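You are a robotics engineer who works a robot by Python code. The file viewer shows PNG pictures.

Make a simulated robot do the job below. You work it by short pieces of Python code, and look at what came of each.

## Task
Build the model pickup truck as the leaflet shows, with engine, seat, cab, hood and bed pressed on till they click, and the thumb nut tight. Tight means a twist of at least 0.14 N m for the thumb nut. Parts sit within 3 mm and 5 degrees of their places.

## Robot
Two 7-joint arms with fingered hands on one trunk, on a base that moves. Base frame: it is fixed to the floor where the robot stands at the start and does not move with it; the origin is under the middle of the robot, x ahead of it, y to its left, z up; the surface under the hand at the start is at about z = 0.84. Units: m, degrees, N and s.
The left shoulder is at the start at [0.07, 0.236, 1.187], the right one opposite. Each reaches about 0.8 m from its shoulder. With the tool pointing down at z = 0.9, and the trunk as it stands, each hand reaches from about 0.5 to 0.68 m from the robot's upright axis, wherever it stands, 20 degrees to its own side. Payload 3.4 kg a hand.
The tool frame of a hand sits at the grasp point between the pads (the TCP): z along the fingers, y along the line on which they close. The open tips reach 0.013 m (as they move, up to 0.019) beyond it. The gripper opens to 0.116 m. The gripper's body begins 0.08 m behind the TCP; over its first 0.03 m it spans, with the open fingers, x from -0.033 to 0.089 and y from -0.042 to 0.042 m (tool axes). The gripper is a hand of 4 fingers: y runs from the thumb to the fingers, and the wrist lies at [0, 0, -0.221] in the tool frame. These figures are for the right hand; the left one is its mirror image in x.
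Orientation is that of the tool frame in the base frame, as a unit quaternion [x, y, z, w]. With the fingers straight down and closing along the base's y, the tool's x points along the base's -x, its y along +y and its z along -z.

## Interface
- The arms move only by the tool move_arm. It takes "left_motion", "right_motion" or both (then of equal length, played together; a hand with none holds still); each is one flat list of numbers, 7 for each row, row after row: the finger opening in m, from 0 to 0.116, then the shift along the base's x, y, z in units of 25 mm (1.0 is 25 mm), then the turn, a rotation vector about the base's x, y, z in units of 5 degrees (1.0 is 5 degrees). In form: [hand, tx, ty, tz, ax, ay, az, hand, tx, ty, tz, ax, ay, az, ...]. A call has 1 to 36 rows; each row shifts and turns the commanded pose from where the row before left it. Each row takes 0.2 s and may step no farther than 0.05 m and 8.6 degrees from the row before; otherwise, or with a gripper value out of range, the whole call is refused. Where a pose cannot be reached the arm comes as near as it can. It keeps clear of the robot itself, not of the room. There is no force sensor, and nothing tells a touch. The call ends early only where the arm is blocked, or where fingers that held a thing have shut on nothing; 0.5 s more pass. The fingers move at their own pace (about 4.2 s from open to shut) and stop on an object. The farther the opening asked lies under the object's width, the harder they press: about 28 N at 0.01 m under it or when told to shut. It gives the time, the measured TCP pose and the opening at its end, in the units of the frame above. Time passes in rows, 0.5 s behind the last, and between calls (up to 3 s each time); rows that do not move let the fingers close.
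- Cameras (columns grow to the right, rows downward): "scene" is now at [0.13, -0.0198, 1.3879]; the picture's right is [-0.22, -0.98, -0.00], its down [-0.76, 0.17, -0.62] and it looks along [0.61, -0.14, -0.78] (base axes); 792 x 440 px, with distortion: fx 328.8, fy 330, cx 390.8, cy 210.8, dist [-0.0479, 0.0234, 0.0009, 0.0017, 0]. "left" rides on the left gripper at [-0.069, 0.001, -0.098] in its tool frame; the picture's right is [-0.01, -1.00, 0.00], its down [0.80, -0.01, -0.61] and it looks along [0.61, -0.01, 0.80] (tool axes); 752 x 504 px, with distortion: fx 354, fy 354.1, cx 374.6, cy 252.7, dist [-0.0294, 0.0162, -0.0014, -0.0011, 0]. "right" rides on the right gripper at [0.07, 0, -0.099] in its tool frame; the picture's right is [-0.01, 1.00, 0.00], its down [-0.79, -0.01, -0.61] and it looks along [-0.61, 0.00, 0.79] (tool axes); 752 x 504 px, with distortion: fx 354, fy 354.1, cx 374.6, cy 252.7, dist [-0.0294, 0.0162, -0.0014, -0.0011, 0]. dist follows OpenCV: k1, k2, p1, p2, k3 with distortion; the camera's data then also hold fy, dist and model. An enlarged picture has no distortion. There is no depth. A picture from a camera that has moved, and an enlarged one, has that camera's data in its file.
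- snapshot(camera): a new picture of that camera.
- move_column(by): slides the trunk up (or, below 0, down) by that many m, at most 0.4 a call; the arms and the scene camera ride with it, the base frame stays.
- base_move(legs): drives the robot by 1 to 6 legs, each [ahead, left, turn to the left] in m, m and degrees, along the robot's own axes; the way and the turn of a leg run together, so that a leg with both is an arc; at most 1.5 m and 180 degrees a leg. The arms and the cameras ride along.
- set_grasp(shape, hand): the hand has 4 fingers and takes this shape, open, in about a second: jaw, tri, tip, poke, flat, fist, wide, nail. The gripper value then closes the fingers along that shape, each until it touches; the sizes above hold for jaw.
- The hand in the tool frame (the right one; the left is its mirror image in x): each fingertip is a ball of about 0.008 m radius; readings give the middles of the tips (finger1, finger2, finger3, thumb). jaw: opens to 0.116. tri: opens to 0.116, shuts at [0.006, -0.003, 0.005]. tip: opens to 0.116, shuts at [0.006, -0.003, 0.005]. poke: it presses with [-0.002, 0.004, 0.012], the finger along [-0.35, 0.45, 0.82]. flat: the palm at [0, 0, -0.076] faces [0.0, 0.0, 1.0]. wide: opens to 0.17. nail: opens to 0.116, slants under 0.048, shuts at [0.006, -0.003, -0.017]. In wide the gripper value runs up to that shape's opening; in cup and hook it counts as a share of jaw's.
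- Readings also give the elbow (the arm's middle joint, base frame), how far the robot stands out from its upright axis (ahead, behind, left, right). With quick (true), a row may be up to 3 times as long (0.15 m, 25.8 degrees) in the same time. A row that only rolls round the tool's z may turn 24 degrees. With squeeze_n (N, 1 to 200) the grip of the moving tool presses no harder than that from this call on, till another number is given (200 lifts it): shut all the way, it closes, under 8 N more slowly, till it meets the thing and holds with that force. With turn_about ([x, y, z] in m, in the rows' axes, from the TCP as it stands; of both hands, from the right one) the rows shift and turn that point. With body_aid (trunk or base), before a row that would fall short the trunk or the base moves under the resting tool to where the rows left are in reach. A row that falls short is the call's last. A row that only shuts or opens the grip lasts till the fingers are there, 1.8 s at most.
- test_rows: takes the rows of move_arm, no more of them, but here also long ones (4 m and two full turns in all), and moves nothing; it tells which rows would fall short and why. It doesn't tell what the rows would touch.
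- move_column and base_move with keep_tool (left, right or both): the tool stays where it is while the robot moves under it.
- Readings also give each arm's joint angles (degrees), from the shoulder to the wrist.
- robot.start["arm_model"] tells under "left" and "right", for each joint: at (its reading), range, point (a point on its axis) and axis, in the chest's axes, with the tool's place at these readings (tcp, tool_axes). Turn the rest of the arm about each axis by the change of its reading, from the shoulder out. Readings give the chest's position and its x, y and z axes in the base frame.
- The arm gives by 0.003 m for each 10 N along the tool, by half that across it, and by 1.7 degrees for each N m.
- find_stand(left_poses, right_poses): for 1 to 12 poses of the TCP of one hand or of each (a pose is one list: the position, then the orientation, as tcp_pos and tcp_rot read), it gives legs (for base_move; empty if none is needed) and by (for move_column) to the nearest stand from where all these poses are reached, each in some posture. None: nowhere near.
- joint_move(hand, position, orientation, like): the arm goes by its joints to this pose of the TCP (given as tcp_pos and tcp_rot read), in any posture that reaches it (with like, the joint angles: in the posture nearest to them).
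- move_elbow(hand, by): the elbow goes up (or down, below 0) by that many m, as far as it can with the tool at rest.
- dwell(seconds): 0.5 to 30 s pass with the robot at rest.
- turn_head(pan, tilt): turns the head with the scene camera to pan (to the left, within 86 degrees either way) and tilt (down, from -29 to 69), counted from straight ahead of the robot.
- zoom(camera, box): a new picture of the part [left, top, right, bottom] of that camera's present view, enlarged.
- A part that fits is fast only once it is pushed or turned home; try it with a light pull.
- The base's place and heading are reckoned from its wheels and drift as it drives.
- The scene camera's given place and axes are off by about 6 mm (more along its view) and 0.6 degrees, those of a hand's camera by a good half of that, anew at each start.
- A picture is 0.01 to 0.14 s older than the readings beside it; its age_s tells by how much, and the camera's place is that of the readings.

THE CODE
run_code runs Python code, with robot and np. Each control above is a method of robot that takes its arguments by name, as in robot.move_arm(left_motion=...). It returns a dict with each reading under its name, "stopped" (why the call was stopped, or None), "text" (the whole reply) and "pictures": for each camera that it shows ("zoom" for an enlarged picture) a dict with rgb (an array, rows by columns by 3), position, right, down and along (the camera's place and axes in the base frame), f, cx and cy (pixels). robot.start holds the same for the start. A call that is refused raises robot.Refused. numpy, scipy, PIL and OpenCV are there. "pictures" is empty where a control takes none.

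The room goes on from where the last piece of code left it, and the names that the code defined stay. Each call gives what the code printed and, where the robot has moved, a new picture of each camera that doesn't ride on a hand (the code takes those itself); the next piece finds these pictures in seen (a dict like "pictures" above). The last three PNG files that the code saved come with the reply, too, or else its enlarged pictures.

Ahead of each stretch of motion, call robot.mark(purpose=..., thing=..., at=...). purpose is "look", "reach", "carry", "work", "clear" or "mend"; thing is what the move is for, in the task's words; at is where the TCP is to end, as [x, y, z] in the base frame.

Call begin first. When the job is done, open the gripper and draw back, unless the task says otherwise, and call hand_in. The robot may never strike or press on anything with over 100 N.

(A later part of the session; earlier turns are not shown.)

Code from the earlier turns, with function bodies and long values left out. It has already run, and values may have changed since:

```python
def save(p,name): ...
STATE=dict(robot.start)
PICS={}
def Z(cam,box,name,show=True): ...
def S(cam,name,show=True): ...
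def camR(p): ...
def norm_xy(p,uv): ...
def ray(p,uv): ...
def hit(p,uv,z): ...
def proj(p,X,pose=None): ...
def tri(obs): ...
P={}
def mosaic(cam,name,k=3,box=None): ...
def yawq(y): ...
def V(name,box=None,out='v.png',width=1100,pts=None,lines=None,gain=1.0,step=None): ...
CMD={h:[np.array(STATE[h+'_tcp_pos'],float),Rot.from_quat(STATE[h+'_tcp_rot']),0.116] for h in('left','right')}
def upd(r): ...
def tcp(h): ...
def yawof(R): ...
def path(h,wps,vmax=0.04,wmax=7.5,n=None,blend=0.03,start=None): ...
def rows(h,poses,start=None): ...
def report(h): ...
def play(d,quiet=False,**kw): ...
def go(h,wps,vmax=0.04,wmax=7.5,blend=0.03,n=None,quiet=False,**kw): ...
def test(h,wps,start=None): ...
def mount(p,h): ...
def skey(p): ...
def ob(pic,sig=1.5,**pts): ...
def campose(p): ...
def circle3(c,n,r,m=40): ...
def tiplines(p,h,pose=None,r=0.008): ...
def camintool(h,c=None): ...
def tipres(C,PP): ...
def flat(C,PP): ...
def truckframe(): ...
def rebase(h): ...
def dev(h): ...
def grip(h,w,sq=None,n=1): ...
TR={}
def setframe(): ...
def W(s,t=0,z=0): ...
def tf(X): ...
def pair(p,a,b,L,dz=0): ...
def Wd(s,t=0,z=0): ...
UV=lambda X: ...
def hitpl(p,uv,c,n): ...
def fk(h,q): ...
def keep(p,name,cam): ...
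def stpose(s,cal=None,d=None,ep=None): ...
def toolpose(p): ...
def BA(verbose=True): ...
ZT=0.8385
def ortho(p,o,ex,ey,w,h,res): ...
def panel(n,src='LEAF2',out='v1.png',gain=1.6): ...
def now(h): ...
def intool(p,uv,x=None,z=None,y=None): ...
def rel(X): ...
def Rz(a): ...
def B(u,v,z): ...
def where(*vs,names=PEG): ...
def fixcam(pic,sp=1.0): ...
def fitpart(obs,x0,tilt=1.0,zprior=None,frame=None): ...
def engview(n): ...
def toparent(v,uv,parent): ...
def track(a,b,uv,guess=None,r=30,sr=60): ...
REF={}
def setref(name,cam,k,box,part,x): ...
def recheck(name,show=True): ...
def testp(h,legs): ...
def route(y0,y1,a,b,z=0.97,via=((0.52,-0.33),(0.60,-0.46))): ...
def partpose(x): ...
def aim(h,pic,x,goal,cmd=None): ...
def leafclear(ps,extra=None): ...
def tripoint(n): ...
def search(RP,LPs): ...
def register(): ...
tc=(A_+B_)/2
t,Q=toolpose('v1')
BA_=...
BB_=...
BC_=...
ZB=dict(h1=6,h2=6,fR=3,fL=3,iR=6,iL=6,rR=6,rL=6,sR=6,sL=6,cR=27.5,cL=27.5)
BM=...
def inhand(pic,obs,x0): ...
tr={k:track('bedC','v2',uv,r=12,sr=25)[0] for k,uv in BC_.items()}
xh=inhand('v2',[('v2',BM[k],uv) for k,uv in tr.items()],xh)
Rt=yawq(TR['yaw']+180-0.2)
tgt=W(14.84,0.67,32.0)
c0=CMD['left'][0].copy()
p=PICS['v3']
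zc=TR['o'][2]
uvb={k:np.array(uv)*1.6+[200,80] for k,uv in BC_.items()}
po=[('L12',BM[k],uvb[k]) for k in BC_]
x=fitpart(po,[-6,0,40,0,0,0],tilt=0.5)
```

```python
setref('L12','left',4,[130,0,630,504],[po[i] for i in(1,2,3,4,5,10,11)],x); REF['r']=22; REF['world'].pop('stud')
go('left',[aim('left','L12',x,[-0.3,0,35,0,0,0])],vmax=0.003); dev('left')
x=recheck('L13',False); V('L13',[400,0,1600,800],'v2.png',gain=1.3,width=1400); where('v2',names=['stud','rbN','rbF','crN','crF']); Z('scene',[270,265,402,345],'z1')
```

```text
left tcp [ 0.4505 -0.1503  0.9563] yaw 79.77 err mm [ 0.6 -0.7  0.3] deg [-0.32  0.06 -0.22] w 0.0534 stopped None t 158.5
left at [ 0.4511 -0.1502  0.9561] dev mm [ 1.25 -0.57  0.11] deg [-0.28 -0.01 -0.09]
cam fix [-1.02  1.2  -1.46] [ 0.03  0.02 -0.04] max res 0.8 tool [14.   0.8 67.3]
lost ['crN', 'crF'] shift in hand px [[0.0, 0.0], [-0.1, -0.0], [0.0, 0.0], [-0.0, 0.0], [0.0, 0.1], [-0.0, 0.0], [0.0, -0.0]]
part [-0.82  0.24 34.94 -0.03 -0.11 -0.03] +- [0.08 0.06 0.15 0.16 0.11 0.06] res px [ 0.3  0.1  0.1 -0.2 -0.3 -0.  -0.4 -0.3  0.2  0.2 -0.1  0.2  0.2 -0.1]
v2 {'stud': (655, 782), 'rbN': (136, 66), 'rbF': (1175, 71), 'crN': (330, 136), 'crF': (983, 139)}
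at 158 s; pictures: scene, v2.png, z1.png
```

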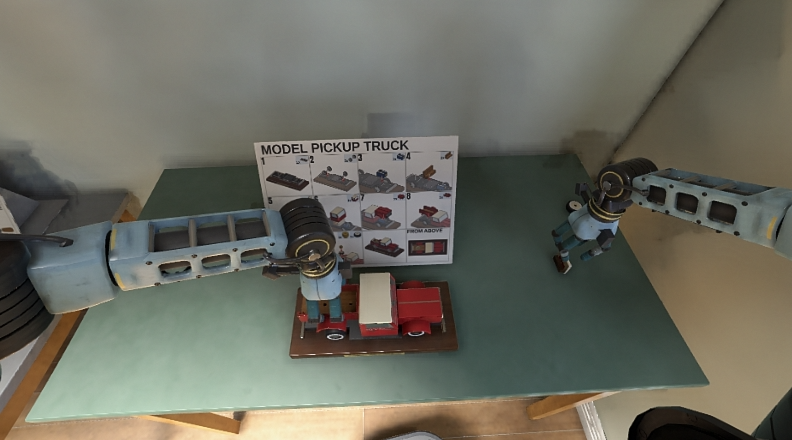

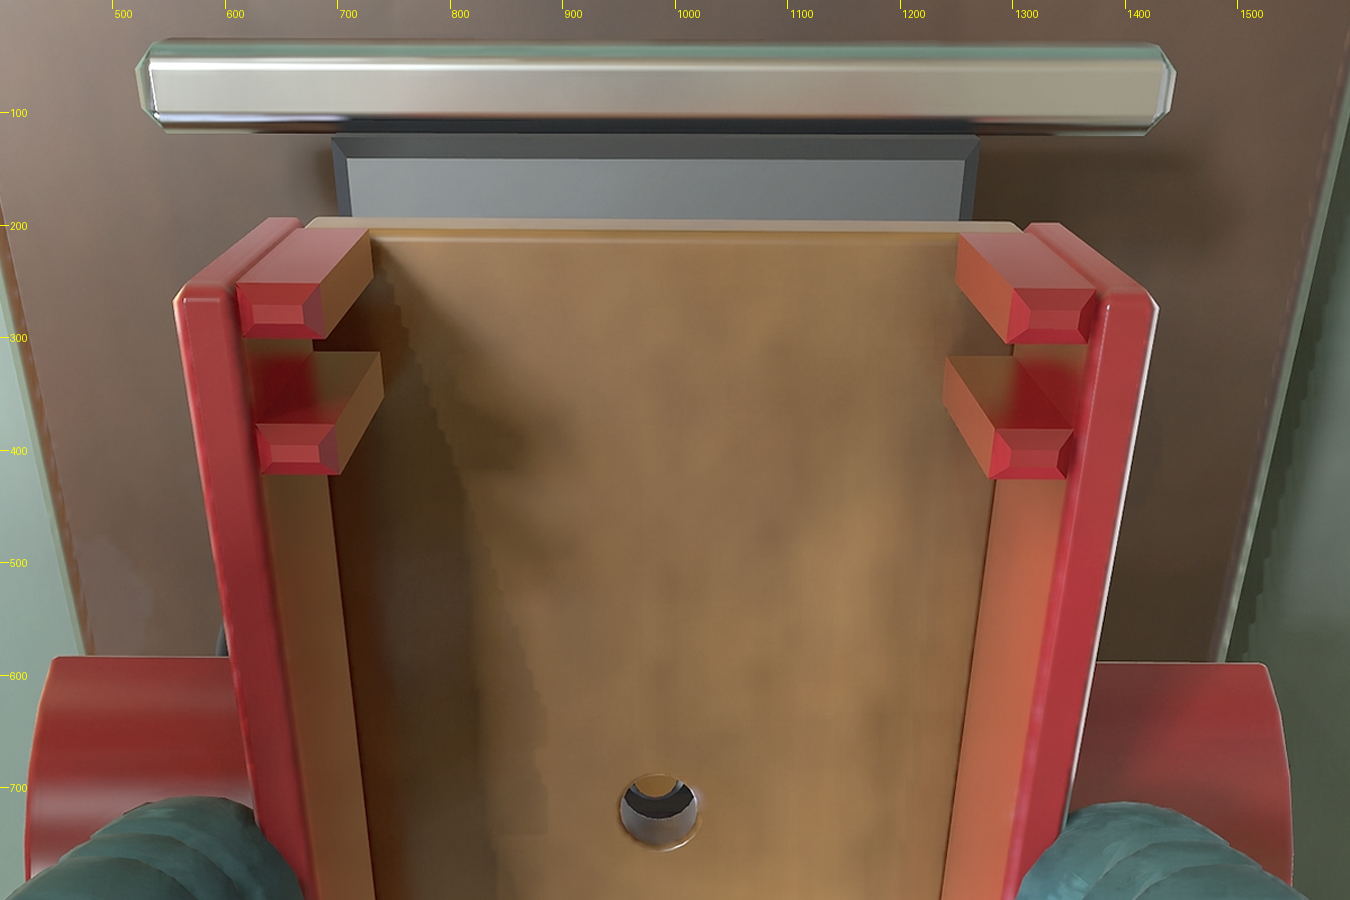

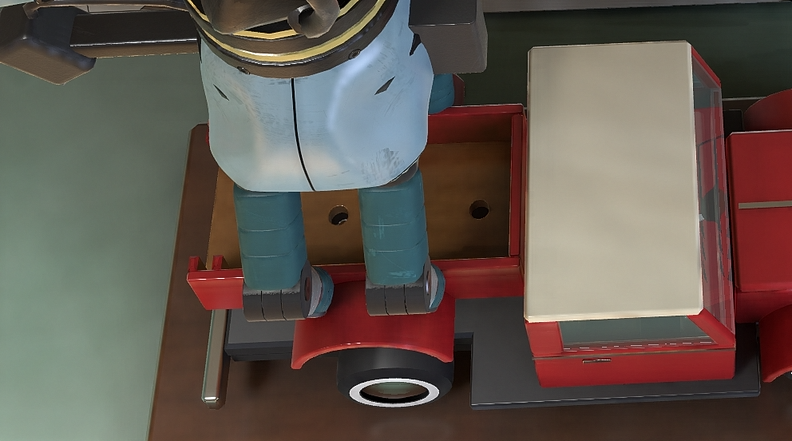

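```python
ob('v2',sig=1.3,crN=(332,139),crF=(980,141),rbN=(135,69),rbF=(1176,72)); ob('v2',sig=2.5,stud=(656,780)); fixcam('v2',1.5)
po=[('L13',BM[k],uvb[k]) for k in BC_]; x=fitpart(po,x); setref('L13','left',4,[130,0,630,504],[po[i] for i in(1,2,3,4,5,10,11)],x); REF['world'].pop('stud')
cf=list(CMD['left']); xf=x.copy()
go('left',[aim('left','L13',xf,[-0.15,0,33.8,0,0,0],cf),aim('left','L13',xf,[-0.15,0,28,0,0,0],cf)],vmax=0.003); dev('left')
x=recheck('L14',False)
if x[2]<29.3:
    go('left',[aim('left','L14',x,[-0.15,0,3,0,0,0])],vmax=0.006); dev('left')
    x=recheck('L15'); V('L15',[400,0,1600,1300],'v2.png',gain=1.3,width=1400); where('v2',names=['stud','rbN','rbF','crN','crF','bed'])
else: V('L14',None,'v1.png')
```

```text
cam fix [-0.97  1.28 -1.32] [ 0.03  0.01 -0.09] max res 1.6 tool [13.9  0.8 67.5]
part [-0.87  0.27 34.97 -0.01 -0.15 -0.09] +- [0.06 0.05 0.13 0.15 0.1  0.05] res px [-0.3  0.2  0.4  0.2  0.7 -0.2 -0.5  0.3 -0.2 -0.2  0.2  0.5 -1.1 -0.3  0.1 -0.4 -0.7 -0.2  0.5 -0.2  0.9  0.3 -0.   0.2]
left tcp [ 0.4507 -0.1511  0.9502] yaw 79.86 err mm [ 1.2 -0.7  1.3] deg [ 0.18  0.03 -0.22] w 0.0534 stopped None t 159.9
left at [ 0.4504 -0.1506  0.9503] dev mm [ 0.95 -0.23  1.36] deg [ 0.16 -0.05 -0.18]
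cam fix [-0.37  0.54 -2.5 ] [ 0.01  0.01 -0.05] max res 1.9 tool [14.9  0.1 60.9]
lost ['crN'] shift in hand px [[0.1, -0.0], [-1.1, 0.7], [-0.1, 0.0], [0.0, -0.1], [0.0, -0.1], [0.1, 0.0], [0.1, 0.0]]
part [-0.33 -0.57 28.69 -0.12  0.49 -0.03] +- [0.08 0.06 0.15 0.16 0.11 0.06] res px [ 0.1  0.2  0.5 -0.6 -0.4 -0.3 -0.5  0.1  0.1  0.2 -0.3  0.5  0.3 -0.2]
left tcp [ 0.4491 -0.1513  0.9246] yaw 79.86 err mm [-0.9 -0.9  1.2] deg [ 0.08 -0.29 -0.25] w 0.0534 stopped None t 161.6
left at [ 0.45   -0.151   0.9247] dev mm [-0.   -0.7   1.32] deg [ 0.11 -0.33 -0.28]
cam fix [-0.92  1.43 -1.19] [ 0.03  0.02 -0.01] max res 0.6 tool [14.6  0.3 36.6]
lost ['crN'] shift in hand px [[1.1, 0.3], [-0.1, 0.1], [-0.0, 0.1], [-0.0, 0.2], [-0.1, -0.0], [0.0, 0.1]]
part [-0.22 -0.1   4.17  0.38 -0.05 -0.06] +- [0.08 0.06 0.15 0.16 0.12 0.06] res px [-0.6 -0.5 -0.1  0.1 -0.1 -0.2  0.5  0.3  0.4  0.4 -0.1 -0.2]
v2 {'stud': (408, 583), 'rbN': (18, 55), 'rbF': (793, 58), 'crN': (165, 106), 'crF': (648, 108), 'bed': (403, 753)}
at 162 s; pictures: scene, v1.png, v2.png
```

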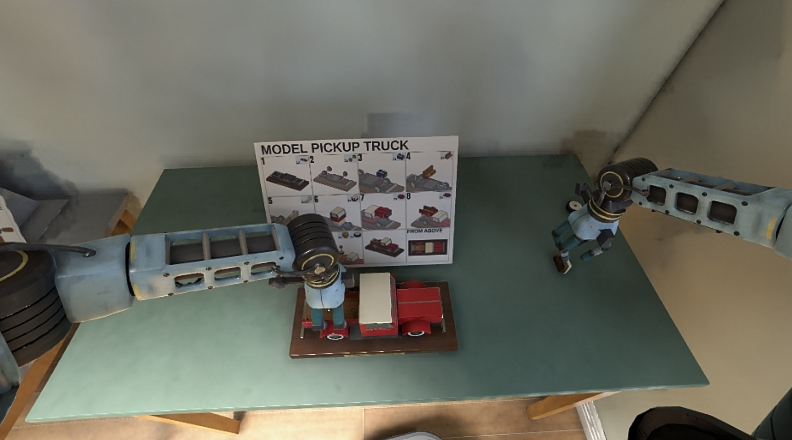

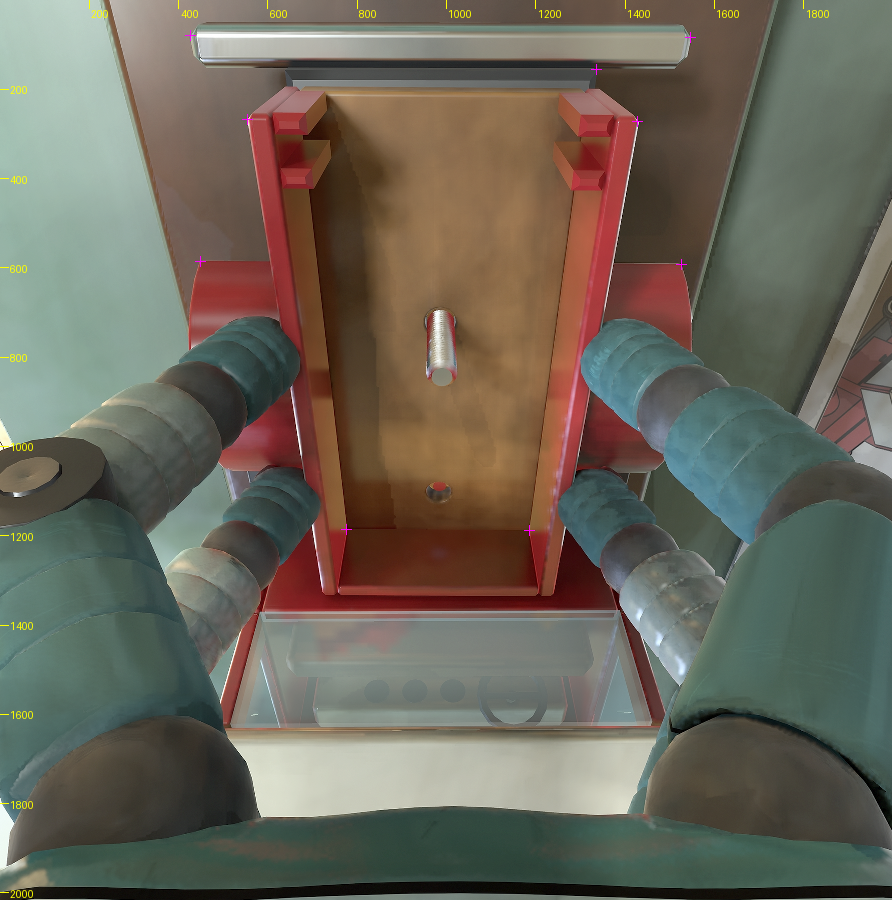

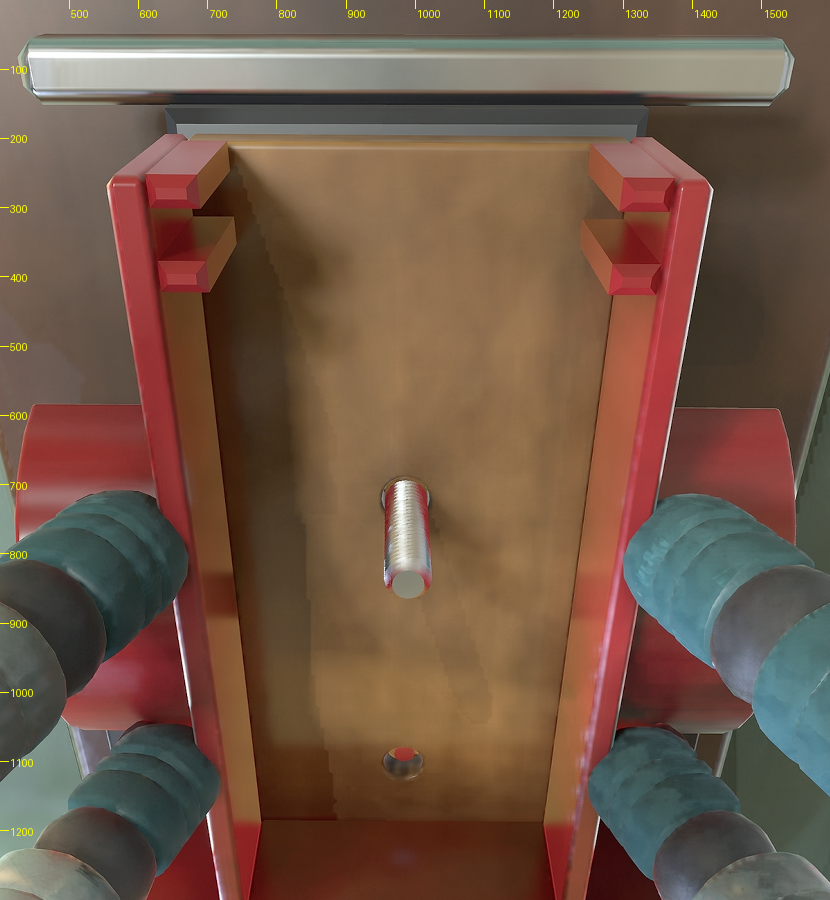

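```python
ob('v2',sig=1,stud=(408,584),crN=(166,108)); fixcam('v2',1.5)
po=[('L15',BM[k],uvb[k]) for k in BC_]; x=fitpart(po,x); setref('L15','left',4,[130,0,630,504],[po[i] for i in(2,3,4,5,10,11)],x); xf=x.copy()
robot.mark(purpose='work',thing='bed',at=list(tgt))
go('left',[(CMD['left'][0]+Wd(0,0,-x[2]-7.5),)],vmax=0.003); dev('left')
x=recheck('L16',False)
if x[2]<0.1:
    go('left',[(CMD['left'][0]+[0,0,0.0090],)],vmax=0.004); dev('left')
    x=recheck('L17')
```

```text
cam fix [-0.89  1.44 -1.25] [ 0.03  0.03 -0.02] max res 1.1 tool [14.6  0.3 36.5]
part [-0.22 -0.11  4.05  0.34 -0.06 -0.09] +- [0.06 0.05 0.13 0.15 0.1  0.05] res px [-0.3  0.2  0.4  0.2  0.7 -0.2 -0.6  0.3 -0.2 -0.2  0.2  0.5 -1.1 -0.3  0.1 -0.4 -0.7 -0.2  0.5 -0.2  0.9  0.3  0.   0.2]
left tcp [ 0.4503 -0.151   0.9185] yaw 79.70 err mm [ 0.3 -0.6  6.7] deg [ 0.11  0.04 -0.41] w 0.0535 stopped None t 163.0
left at [ 0.4503 -0.1508  0.9189] dev mm [ 0.31 -0.41  7.04] deg [ 0.04 -0.06 -0.28]
cam fix [-0.11  1.2  -0.2 ] [ 0.02  0.02 -0.03] max res 1.5 tool [14.6  0.5 32. ]
lost [] shift in hand px [[-1.1, 0.6], [-0.2, 0.1], [-0.2, 0.9], [-0.1, 0.1], [-1.0, 0.5], [-0.1, 0.1]]
part [-0.29 -0.1  -0.27  0.02 -0.12 -0.07] +- [0.08 0.06 0.15 0.16 0.12 0.06] res px [ 0.1 -0.1 -0.3 -0.1 -0.4 -0.5  0.3  0.5 -0.   0.3  0.2 -0.2]
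left tcp [ 0.4504 -0.151   0.9187] yaw 79.77 err mm [ 0.4 -0.6 -2.1] deg [ 0.2   0.11 -0.34] w 0.0535 stopped None t 164.1
left at [ 0.4504 -0.151   0.9187] dev mm [ 0.44 -0.63 -2.19] deg [ 0.19  0.08 -0.3 ]
cam fix [-0.18  1.59  0.47] [ 0.03  0.02 -0.02] max res 1.4 tool [14.6  0.6 32. ]
lost [] shift in hand px [[-0.9, 0.7], [-1.0, -0.3], [-0.3, 0.4], [-0.5, -0.6], [-0.2, 0.2], [-0.9, -0.1]]
part [-0.29 -0.11 -0.38 -0.18 -0.02 -0.08] +- [0.08 0.06 0.15 0.16 0.12 0.06] res px [ 0.2 -0.4 -0.5 -0.2 -0.3 -0.3  0.3  0.6 -0.1  0.5  0.3 -0.2]
at 164 s; pictures: scene, v1.png
```

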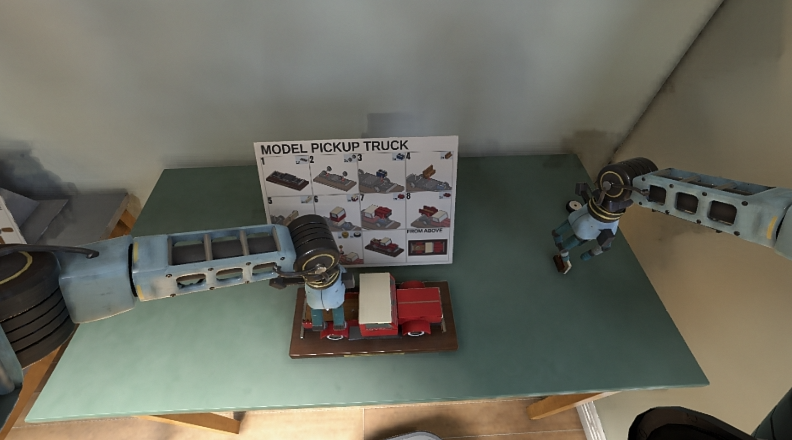

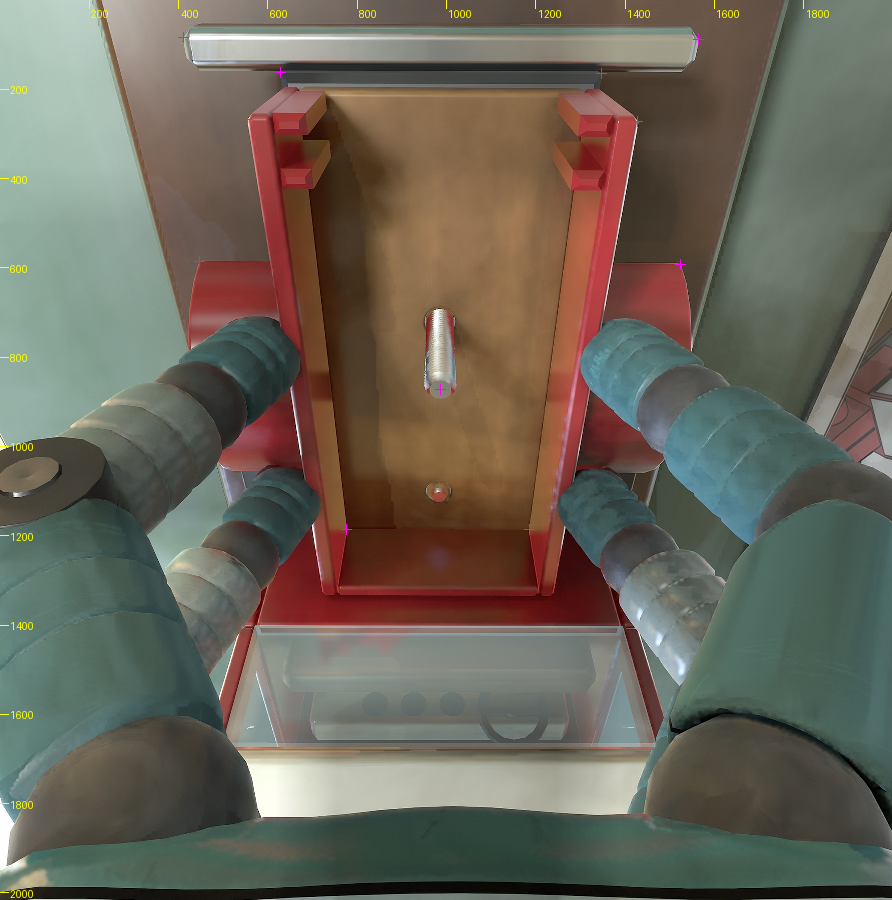

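```python
V('L17',[540,150,1460,480],'v1.png',width=1500,gain=1.3); PICS['slot']=PICS['v1']
c0=CMD['left'][0].copy(); wl=B(0.426,0.42,0.96)
robot.mark(purpose='clear',thing='bed',at=list(wl))
grip('left',0.072)
go('left',[(c0+[0,0,.04],),(c0+Wd(-120,0,55),)],blend=0.03)
r=upd(robot.set_grasp(shape='tri',hand='left')); print(r['left_fingertips'],r['left_gripper_width'],r['left_tcp_pos']); CMD['left'][2]=0.116
robot.mark(purpose='reach',thing='thumb nut',at=list(wl))
go('left',[(wl,yawq(80),0.04)],vmax=0.035); print(STATE['left_fingertips'],STATE['left_joint angles'])
S('left','t1'); Z('scene',[0,250,200,400],'z1')
```

```text
left tcp [ 0.4506 -0.1517  0.9224] yaw 79.70 err mm [ 0.6 -1.3  1.6] deg [ 0.08 -0.29 -0.41] w 0.0706 stopped None t 165.4
[[-0.0182, 0.0443, 0.0037], [0.0192, 0.0455, 0.0056], [0.0186, -0.0444, 0.0042], [-0.0175, -0.0439, 0.004]]
left tcp [ 0.4714 -0.0328  0.978 ] yaw 79.61 err mm [ 0.8 -0.7  2.2] deg [ 0.01 -0.2  -0.5 ] w 0.0704 stopped None t 167.1
[[-0.0189, 0.0653, 0.0049], [0.0193, 0.0657, 0.0051], [0.0186, -0.0651, 0.0056], [-0.0181, -0.0664, 0.0047]] 0.1157 [0.4715, -0.0327, 0.9779]
left tcp [0.4904 0.3411 0.9606] yaw 79.61 err mm [-1.2  0.2  0.6] deg [-0.01 -0.16 -0.39] w 0.0401 stopped None t 171.2
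[[-0.0188, 0.0283, 0.0051], [0.019, 0.0271, 0.0054], [0.0195, -0.0292, 0.0039], [-0.0182, -0.0283, 0.0042]] [82.2, 72.8, -109.0, 70.6, -82.9, 64.0, -13.6]
at 171 s; pictures: scene, v1.png, t1.png, z1.png
```

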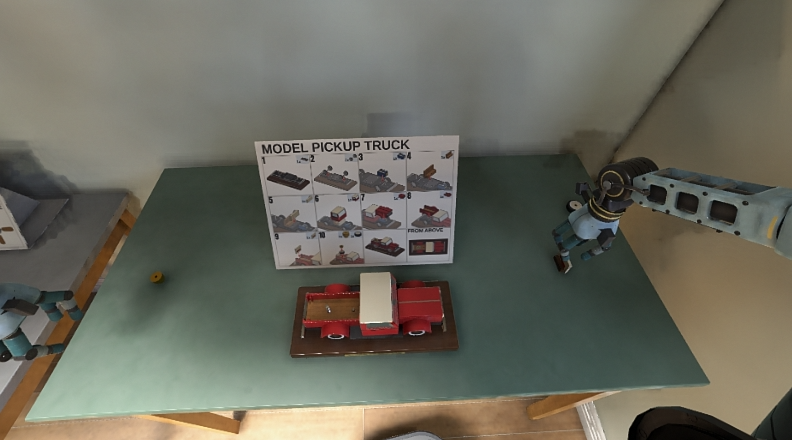

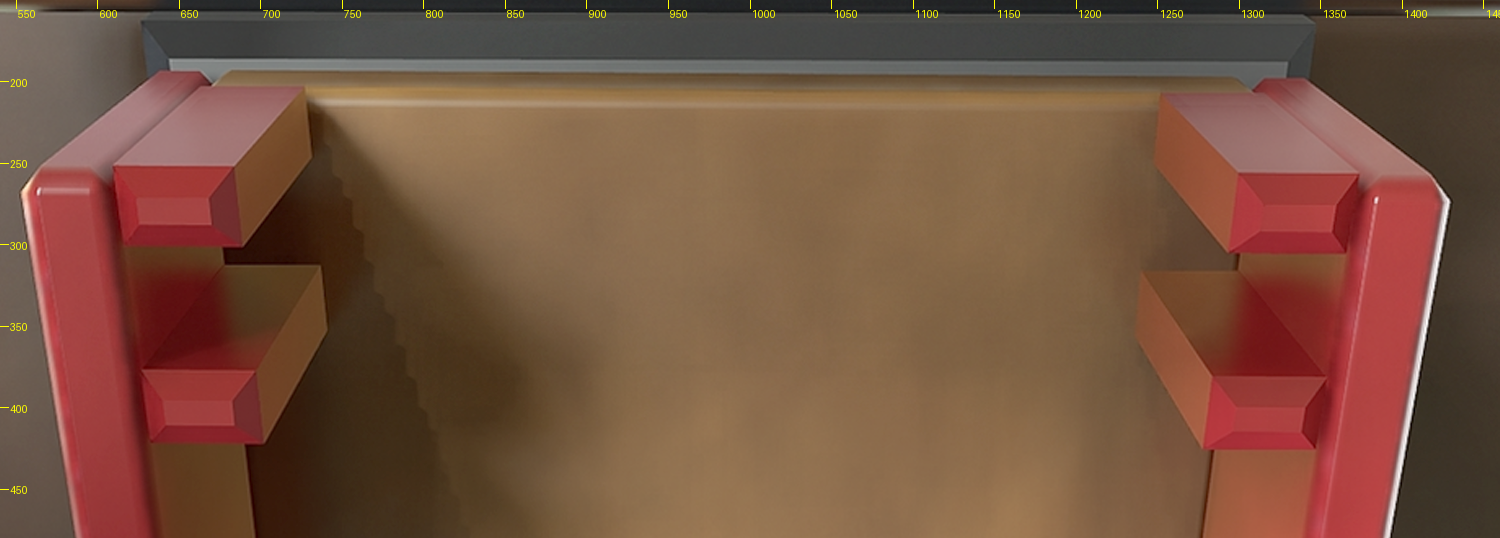

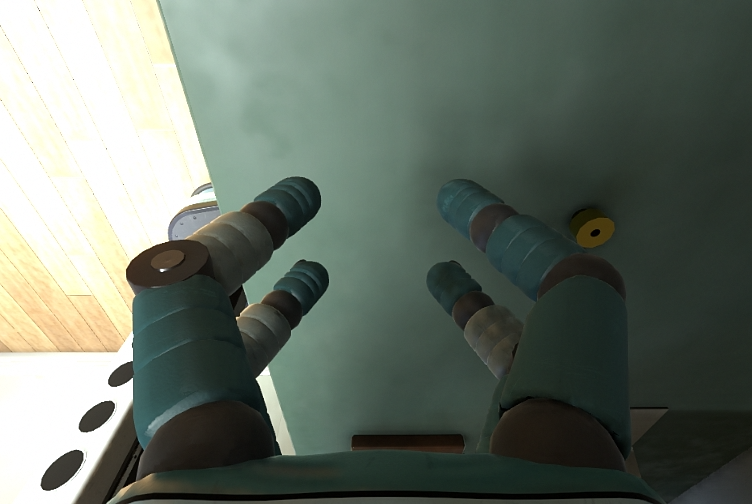

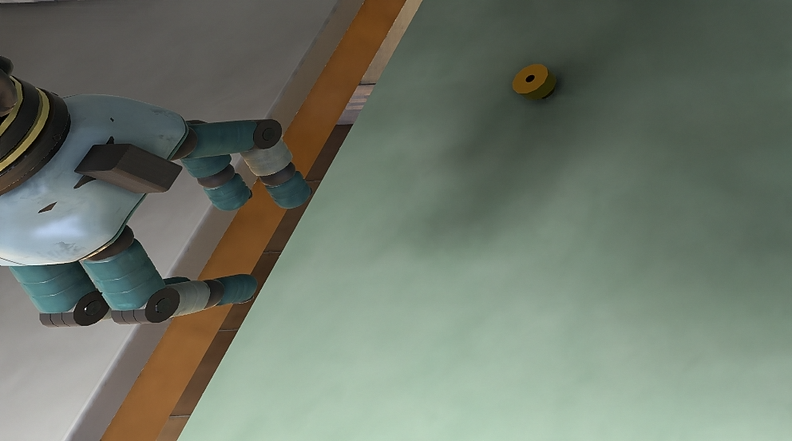

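```python
mosaic('left','L18',6,[545,185,645,275])
p=PICS['slot']
a,b=hit(p,(321,265),zc+.0057),hit(p,(1140,271),zc+.0057); wdt=np.linalg.norm(a-b); print(tf(a),tf(b),tf(hit(p,(312,157),zc+.0057)))
for nm,u1,u2 in[('rRear',(234,166),(1238,173)),('rFront',(243,247),(1228,252)),('fRear',(256,370),(1213,376)),('fFront',(264,443),(1203,448))]:
    a,b=pair(p,u1,u2,wdt); P[nm+'N'],P[nm+'F']=a,b; print(nm,tf(a),tf(b))
print(tf(hit(p,(143,369),a[2])),tf(hit(p,(1327,377),a[2])))
p=PICS['tgA']; t,Q=toolpose(p); print(t)
L=[rel(hit(p,uv,z)) for uv,z in[((313,191),.842),((353,191),.842),((315,313),.8748),((368,312),.8748),((320,782),.8748),((358,782),.8748)]]; print(L, rel(tc))
```

```text
[-37.4 -20.9   5.7] [-37.3  20.9   5.7] [-42.3 -20.9   5.7]
rRear [-45.4 -20.8  27. ] [-45.2  21.   27. ]
rFront [-42.3 -20.8  26.9] [-42.2  21.   26.9]
fRear [-37.4 -20.8  27.1] [-37.3  21.   27.1]
fFront [-34.4 -20.9  27. ] [-34.3  21.   27. ]
[-37.4 -25.8  27. ] [-37.3  26.   27. ]
[ 0.4674 -0.6822  0.9159]
[array([26.6,  1.6, 73.8]), array([26.5,  5.6, 73.8]), array([25. ,  1.3, 41. ]), array([25. ,  5.9, 41. ]), array([-24.2,   1.7,  41.2]), array([-24.3,   5.7,  41.2])] [ 1.1  3.7 41.4]
at 171 s; pictures: 1291_zoom.png, 1292_zoom.png
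```

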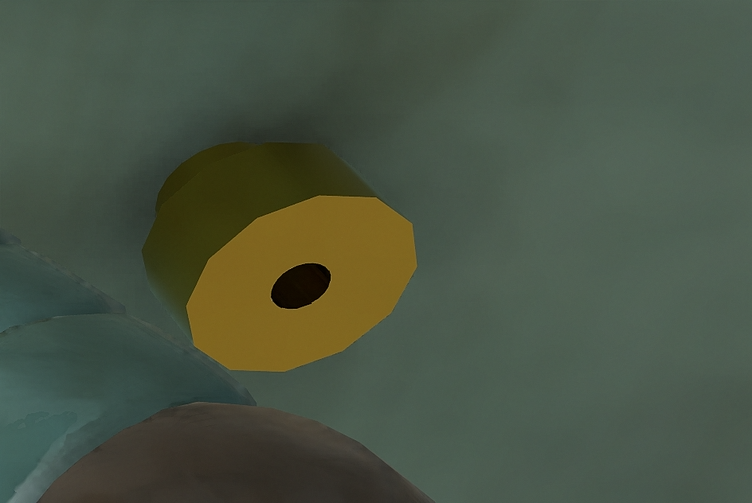

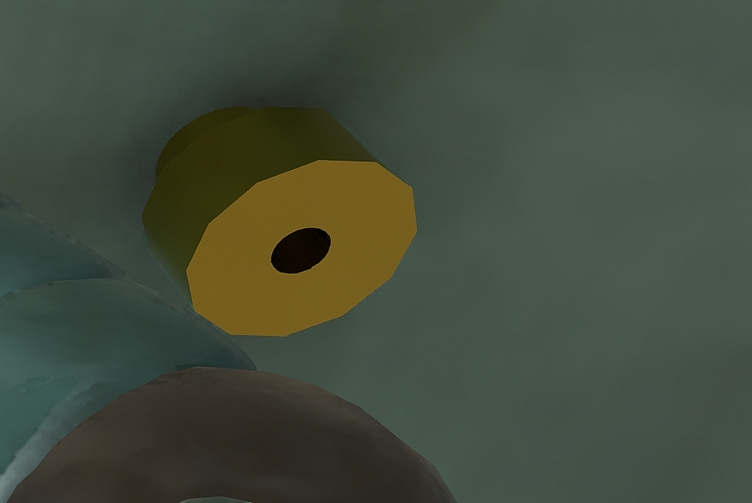

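```python
import inspect
print(STATE.keys())
print(CMD['right'][0], yawof(CMD['right'][1]), CMD['right'][2])
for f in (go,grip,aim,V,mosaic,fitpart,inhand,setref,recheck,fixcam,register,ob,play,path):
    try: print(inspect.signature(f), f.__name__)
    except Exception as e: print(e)
mosaic('right','tgB',6,[310,60,440,260])
t,Q=toolpose(PICS['tgB']) if isinstance(toolpose(PICS['tgB']),tuple) else (None,None)
print(t,yawof(Q))
V('tgB',[310,60,440,260],'v1.png',650)
```

```text
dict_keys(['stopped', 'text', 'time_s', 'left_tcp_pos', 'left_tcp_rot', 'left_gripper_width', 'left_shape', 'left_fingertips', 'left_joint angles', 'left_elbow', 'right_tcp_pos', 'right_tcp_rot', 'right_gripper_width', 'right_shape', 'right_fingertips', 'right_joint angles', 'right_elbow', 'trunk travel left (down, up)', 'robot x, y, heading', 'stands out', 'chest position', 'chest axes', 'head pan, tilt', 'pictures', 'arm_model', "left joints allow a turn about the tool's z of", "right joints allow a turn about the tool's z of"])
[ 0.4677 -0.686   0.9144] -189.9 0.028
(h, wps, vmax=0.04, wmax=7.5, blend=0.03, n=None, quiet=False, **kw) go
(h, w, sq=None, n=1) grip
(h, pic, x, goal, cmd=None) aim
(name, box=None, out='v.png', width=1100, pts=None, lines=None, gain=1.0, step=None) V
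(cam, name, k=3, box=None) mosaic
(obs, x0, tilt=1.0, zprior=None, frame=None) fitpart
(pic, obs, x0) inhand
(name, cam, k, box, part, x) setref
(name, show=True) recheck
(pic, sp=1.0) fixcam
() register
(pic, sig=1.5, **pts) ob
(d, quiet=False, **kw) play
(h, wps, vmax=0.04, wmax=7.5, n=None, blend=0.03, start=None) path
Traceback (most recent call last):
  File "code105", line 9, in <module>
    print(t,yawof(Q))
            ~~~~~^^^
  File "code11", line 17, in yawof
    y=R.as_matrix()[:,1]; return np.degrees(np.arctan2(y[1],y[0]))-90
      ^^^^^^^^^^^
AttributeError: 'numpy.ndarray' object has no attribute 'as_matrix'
at 171 s; pictures: 1297_zoom.png, 1298_zoom.png, 1299_zoom.png
```

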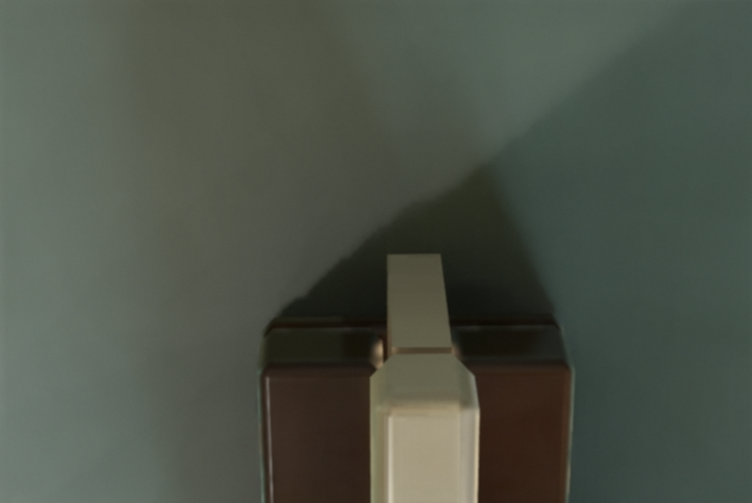

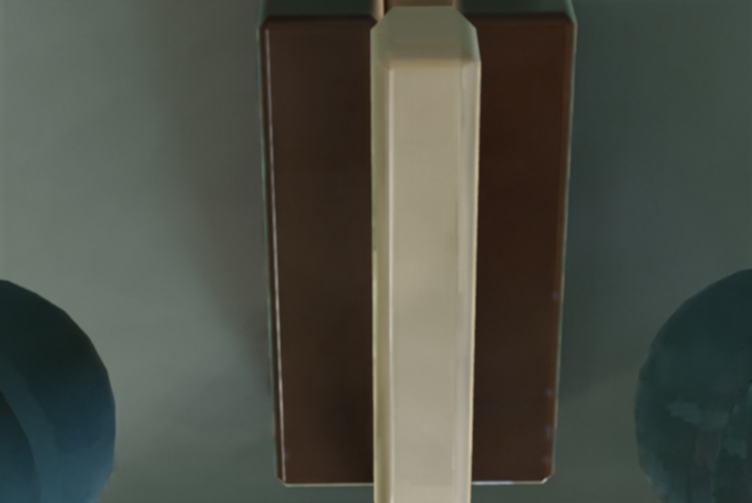

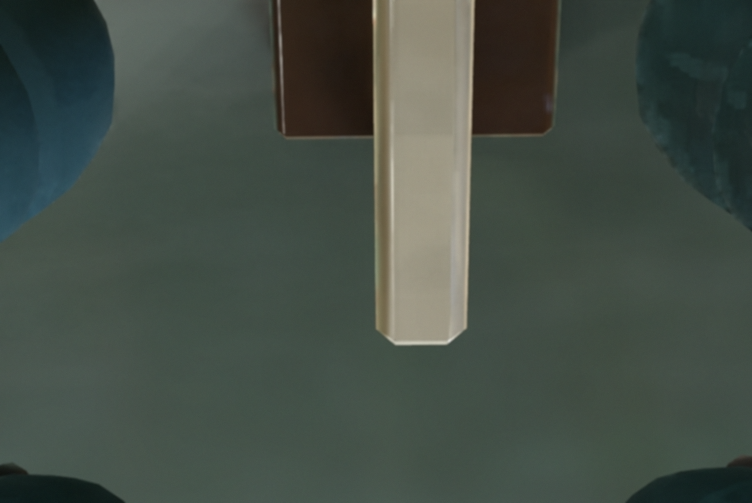

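```python
V('tgB',[310,60,440,260],'v1.png',650)
```

```text
at 171 s; pictures: v1.png
```

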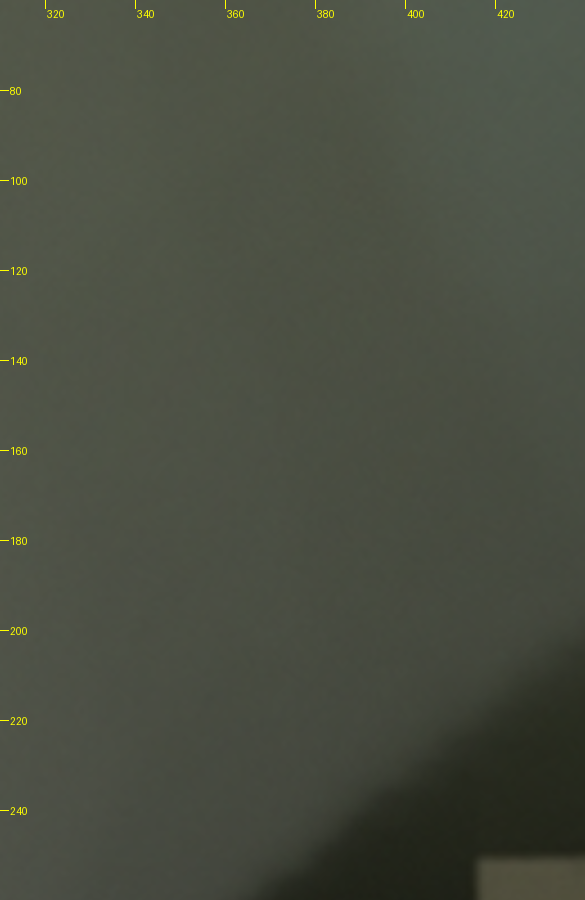

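```python
print(PICS['tgB']['rgb'].shape)
V('tgB',None,'v1.png',650,gain=1.3)
t,Q=toolpose('tgB'); print(t)
print(STATE['right_fingertips'], STATE['right_tcp_pos'])
```

```text
(1200, 780, 3)
[ 0.4673 -0.6822  0.9161]
[[0.0185, 0.0229, 0.0048], [-0.0196, 0.021, 0.0049], [-0.0193, -0.022, 0.0049], [0.0194, -0.0219, 0.0051]] [0.4664, -0.6834, 0.9151]
at 171 s; pictures: v1.png
```

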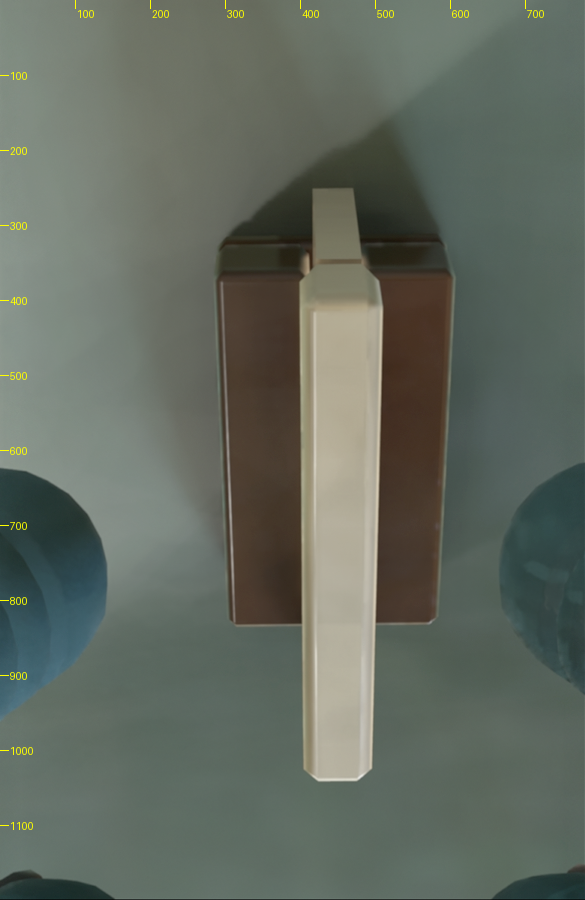

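```python
p=PICS['v1']; zt=0.8745
A=[hit(p,uv,zt) for uv in [(315,311),(368,310),(320,780),(358,780)]]
c=np.mean(A,0); print([rel(a) for a in A], rel(c))
b=[hit(p,uv,0.842) for uv in [(313,189),(353,189)]]; print([rel(a) for a in b])
hb=hit(p,(222,240),ZT); print('holder',rel(hb),[ (z,rel(hit(p,(218,277),ZT+z/1e3))) for z in (6,10,14)])
goal=CMD['right'][0]+(c+[0,0,0.002]-t)
robot.mark(purpose='reach',thing='tailgate',at=list(map(float,goal)))
mid=goal+[0,0,0.02]
go('right',[(mid,None,0.024),(goal,None,0.024)],vmax=0.012,blend=0.01)
dev('right')
mosaic('right','tgC',5,[290,90,460,380]); t,Q=toolpose('tgC'); print(t)
V('tgC',None,'v1.png',650,gain=1.4)
```

```text
[array([25. ,  1.3, 41.5]), array([25. ,  5.9, 41.5]), array([-24.3,   1.7,  41.7]), array([-24.4,   5.7,  41.7])] [ 0.3  3.7 41.6]
[array([26.7,  1.6, 74. ]), array([26.7,  5.7, 74. ])]
holder [20.8 -8.1 77.5] [(6, array([18.8, -8.4, 71.5])), (10, array([20. , -8.2, 67.5])), (14, array([21.3, -8. , 63.5]))]
right tcp [ 0.4655 -0.6869  0.8756] yaw -189.87 err mm [-1.7  2.8  0.7] deg [-0.07  0.47  0.03] w 0.0224 stopped None t 172.8
right at [ 0.4658 -0.6868  0.8757] dev mm [-1.38  2.92  0.8 ] deg [ 0.01  0.33 -0.02]
[ 0.4661 -0.6867  0.8757]
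at 173 s; pictures: scene, v1.png
```

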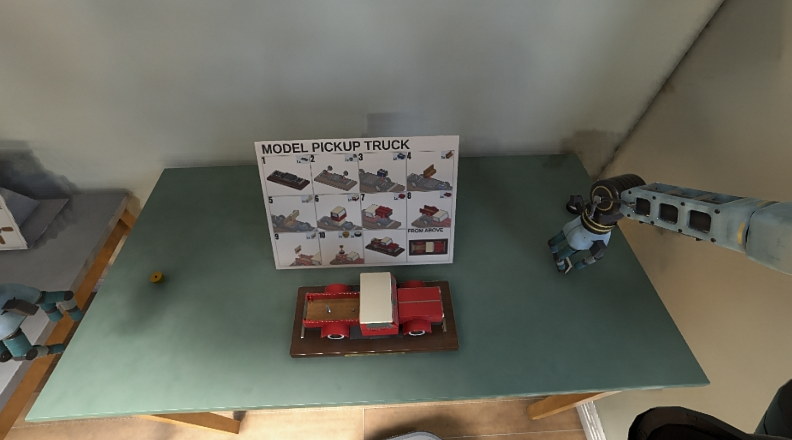

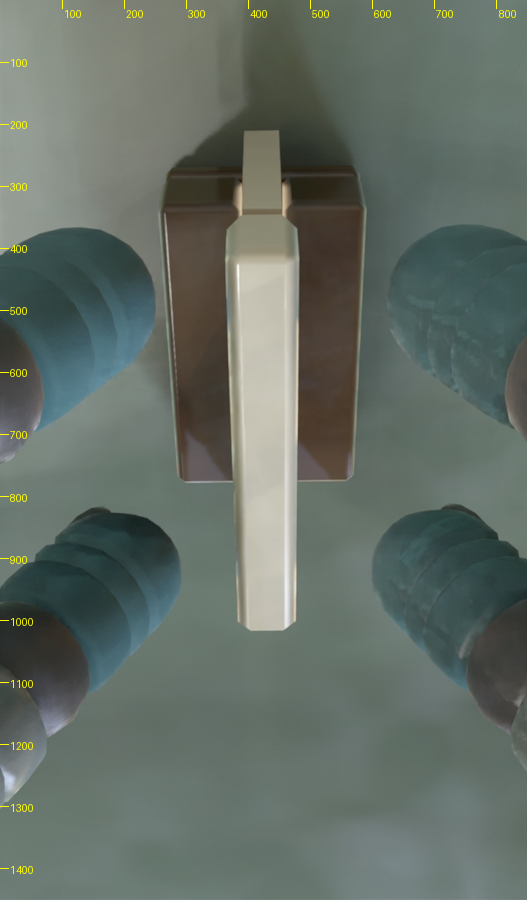

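```python
p=PICS['v1']
A=[hit(p,uv,zt) for uv in [(238,263),(288,263),(247,629),(286,629)]]
c=np.mean(A,0); print([rel(a) for a in A], rel(c))
print(STATE['right_fingertips'])
dy=rel(c)[1]/1e3
goal=CMD['right'][0]+Q[:,1]*dy+[0,0,0.0005]
play({'right':[(goal,CMD['right'][1],0.012)]},squeeze_n=10)
grip('right',0.0,10,1)
dev('right')
mosaic('right','tgD',5,[290,90,460,380]); t,Q=toolpose('tgD'); print(t)
V('tgD',None,'v1.png',650,gain=1.4)
```

```text
[array([24.7, -3.2,  1.1]), array([24.7,  1.6,  1.1]), array([-24.3,  -3.4,   1.3]), array([-24.4,   1.5,   1.3])] [ 0.2 -0.9  1.2]
[[0.0195, 0.0203, 0.0053], [-0.0187, 0.0202, 0.0051], [-0.0192, -0.0202, 0.0049], [0.0192, -0.0208, 0.0049]]
right tcp [ 0.4662 -0.6858  0.8755] yaw -189.87 err mm [-1.1  3.   0.1] deg [-0.07  0.47  0.03] w 0.0138 stopped None t 173.4
right tcp [ 0.4663 -0.6857  0.8753] yaw -189.87 err mm [-1.   3.1 -0.1] deg [-0.07  0.47  0.03] w 0.0026 stopped None t 174.6
[[0.0187, 0.01, 0.0044], [-0.0183, 0.009, 0.0046], [-0.019, -0.0092, 0.0035], [0.019, -0.0088, 0.0045]]
right at [ 0.4665 -0.686   0.8754] dev mm [-0.81  2.84  0.09] deg [0.08 0.31 0.  ]
[ 0.4668 -0.6863  0.8756]
at 175 s; pictures: scene, v1.png
```

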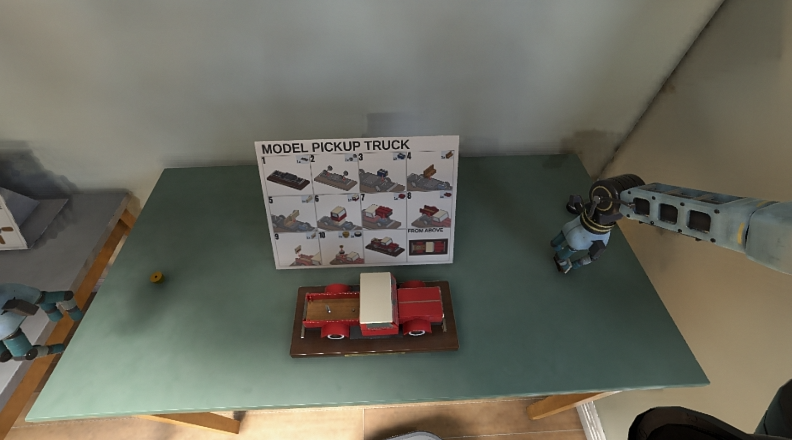

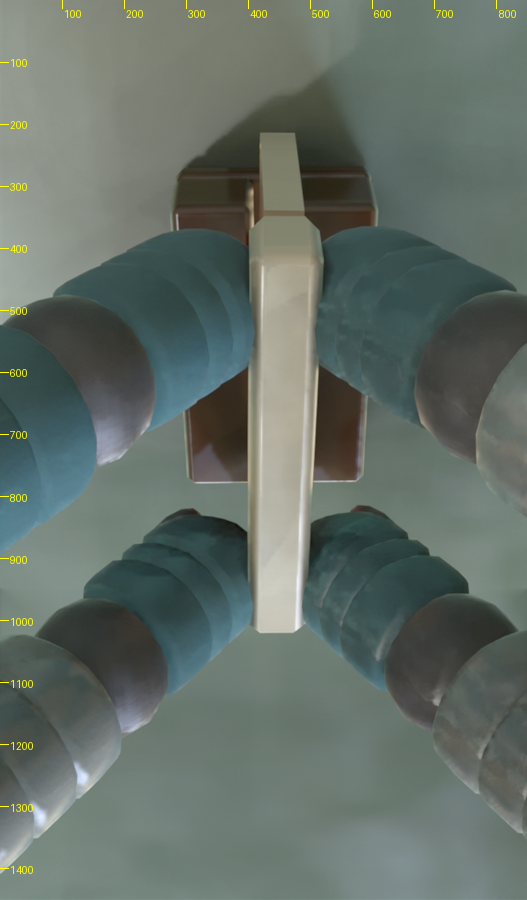

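```python
robot.mark(purpose='carry',thing='tailgate',at=list(map(float,W(-39.8,0,40))))
g=CMD['right'][0]+[0,0,0.035]
go('right',[(g,None,None)],vmax=0.01)
mosaic('right','tgE',5,[290,60,460,380]); t,Q=toolpose('tgE'); print(t, STATE['right_fingertips'])
V('tgE',None,'v1.png',650,gain=1.4)
```

```text
right tcp [ 0.4663 -0.6857  0.91  ] yaw -189.87 err mm [-1.   3.1 -0.4] deg [0.02 0.23 0.03] w 0.0029 stopped None t 176.3
[ 0.4667 -0.6861  0.9099] [[0.0187, 0.01, 0.0044], [-0.0183, 0.009, 0.0046], [-0.019, -0.0092, 0.0035], [0.019, -0.0088, 0.0045]]
at 176 s; pictures: scene, v1.png
```

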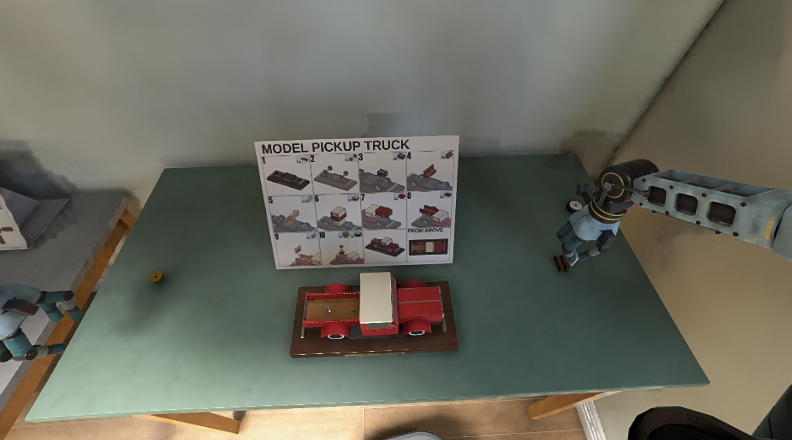

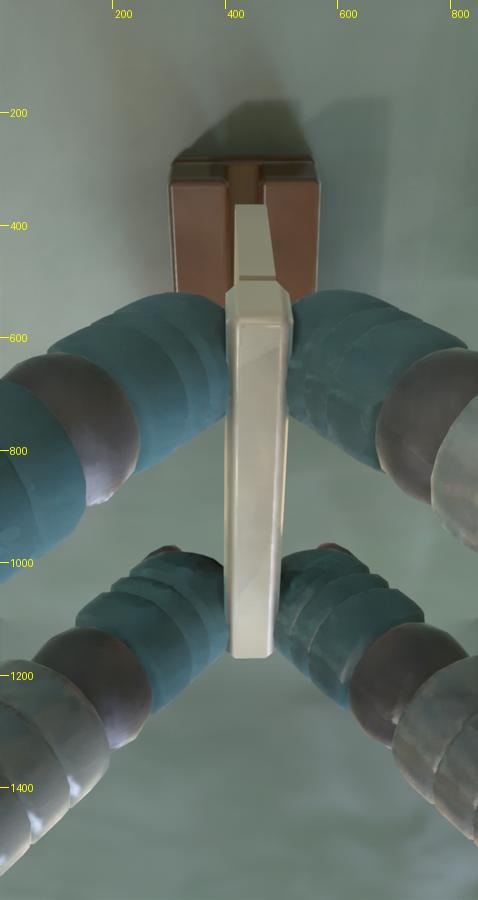

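```python
R=CMD['right'][1]
c0=CMD['right'][0]
wps=[(np.r_[c0[:2]+[-0.012,0.06],W(0,0,125)[2]],None,None),(W(230,0,128),None,None),(W(-5,0,125),None,None),(W(-39.8,0,105),None,None),(W(-39.8,0,80),None,None)]
ps=path('right',wps,0.04,7.5,blend=0.04)
print(len(ps)); leafclear(ps)
for q in ps: print(tf(q[0]))
print(robot.test_rows(right_motion=rows('right',ps))['text'][:400])
```

```text
19
[535.5 107.2  36.9]
[520.3 101.3  64.1]
[501.   93.9  97.7]
[475.4  84.5 119.7]
[440.9  72.5 125.5]
[403.4  59.6 126. ]
[365.9  46.7 126.4]
[328.4  33.8 126.8]
[291.   21.  127.3]
[253.4   8.5 127.7]
[215.    1.3 127.7]
[175.6  -0.  127.3]
[135.9  -0.  126.8]
[ 96.3  -0.  126.3]
[ 56.7   0.  125.8]
[ 17.1  -0.  125.3]
[-20.2   0.  116.2]
[-39.6  -0.   95.7]
[-39.8  -0.   80. ]
every row is in reach
right fingertips at the last pose, as now bent (base frame): [[0.475, -0.107, 0.963], [0.438, -0.099, 0.963], [0.441, -0.081, 0.963], [0.478, -0.089, 0.963]]
at 176 s; pictures: scene
```

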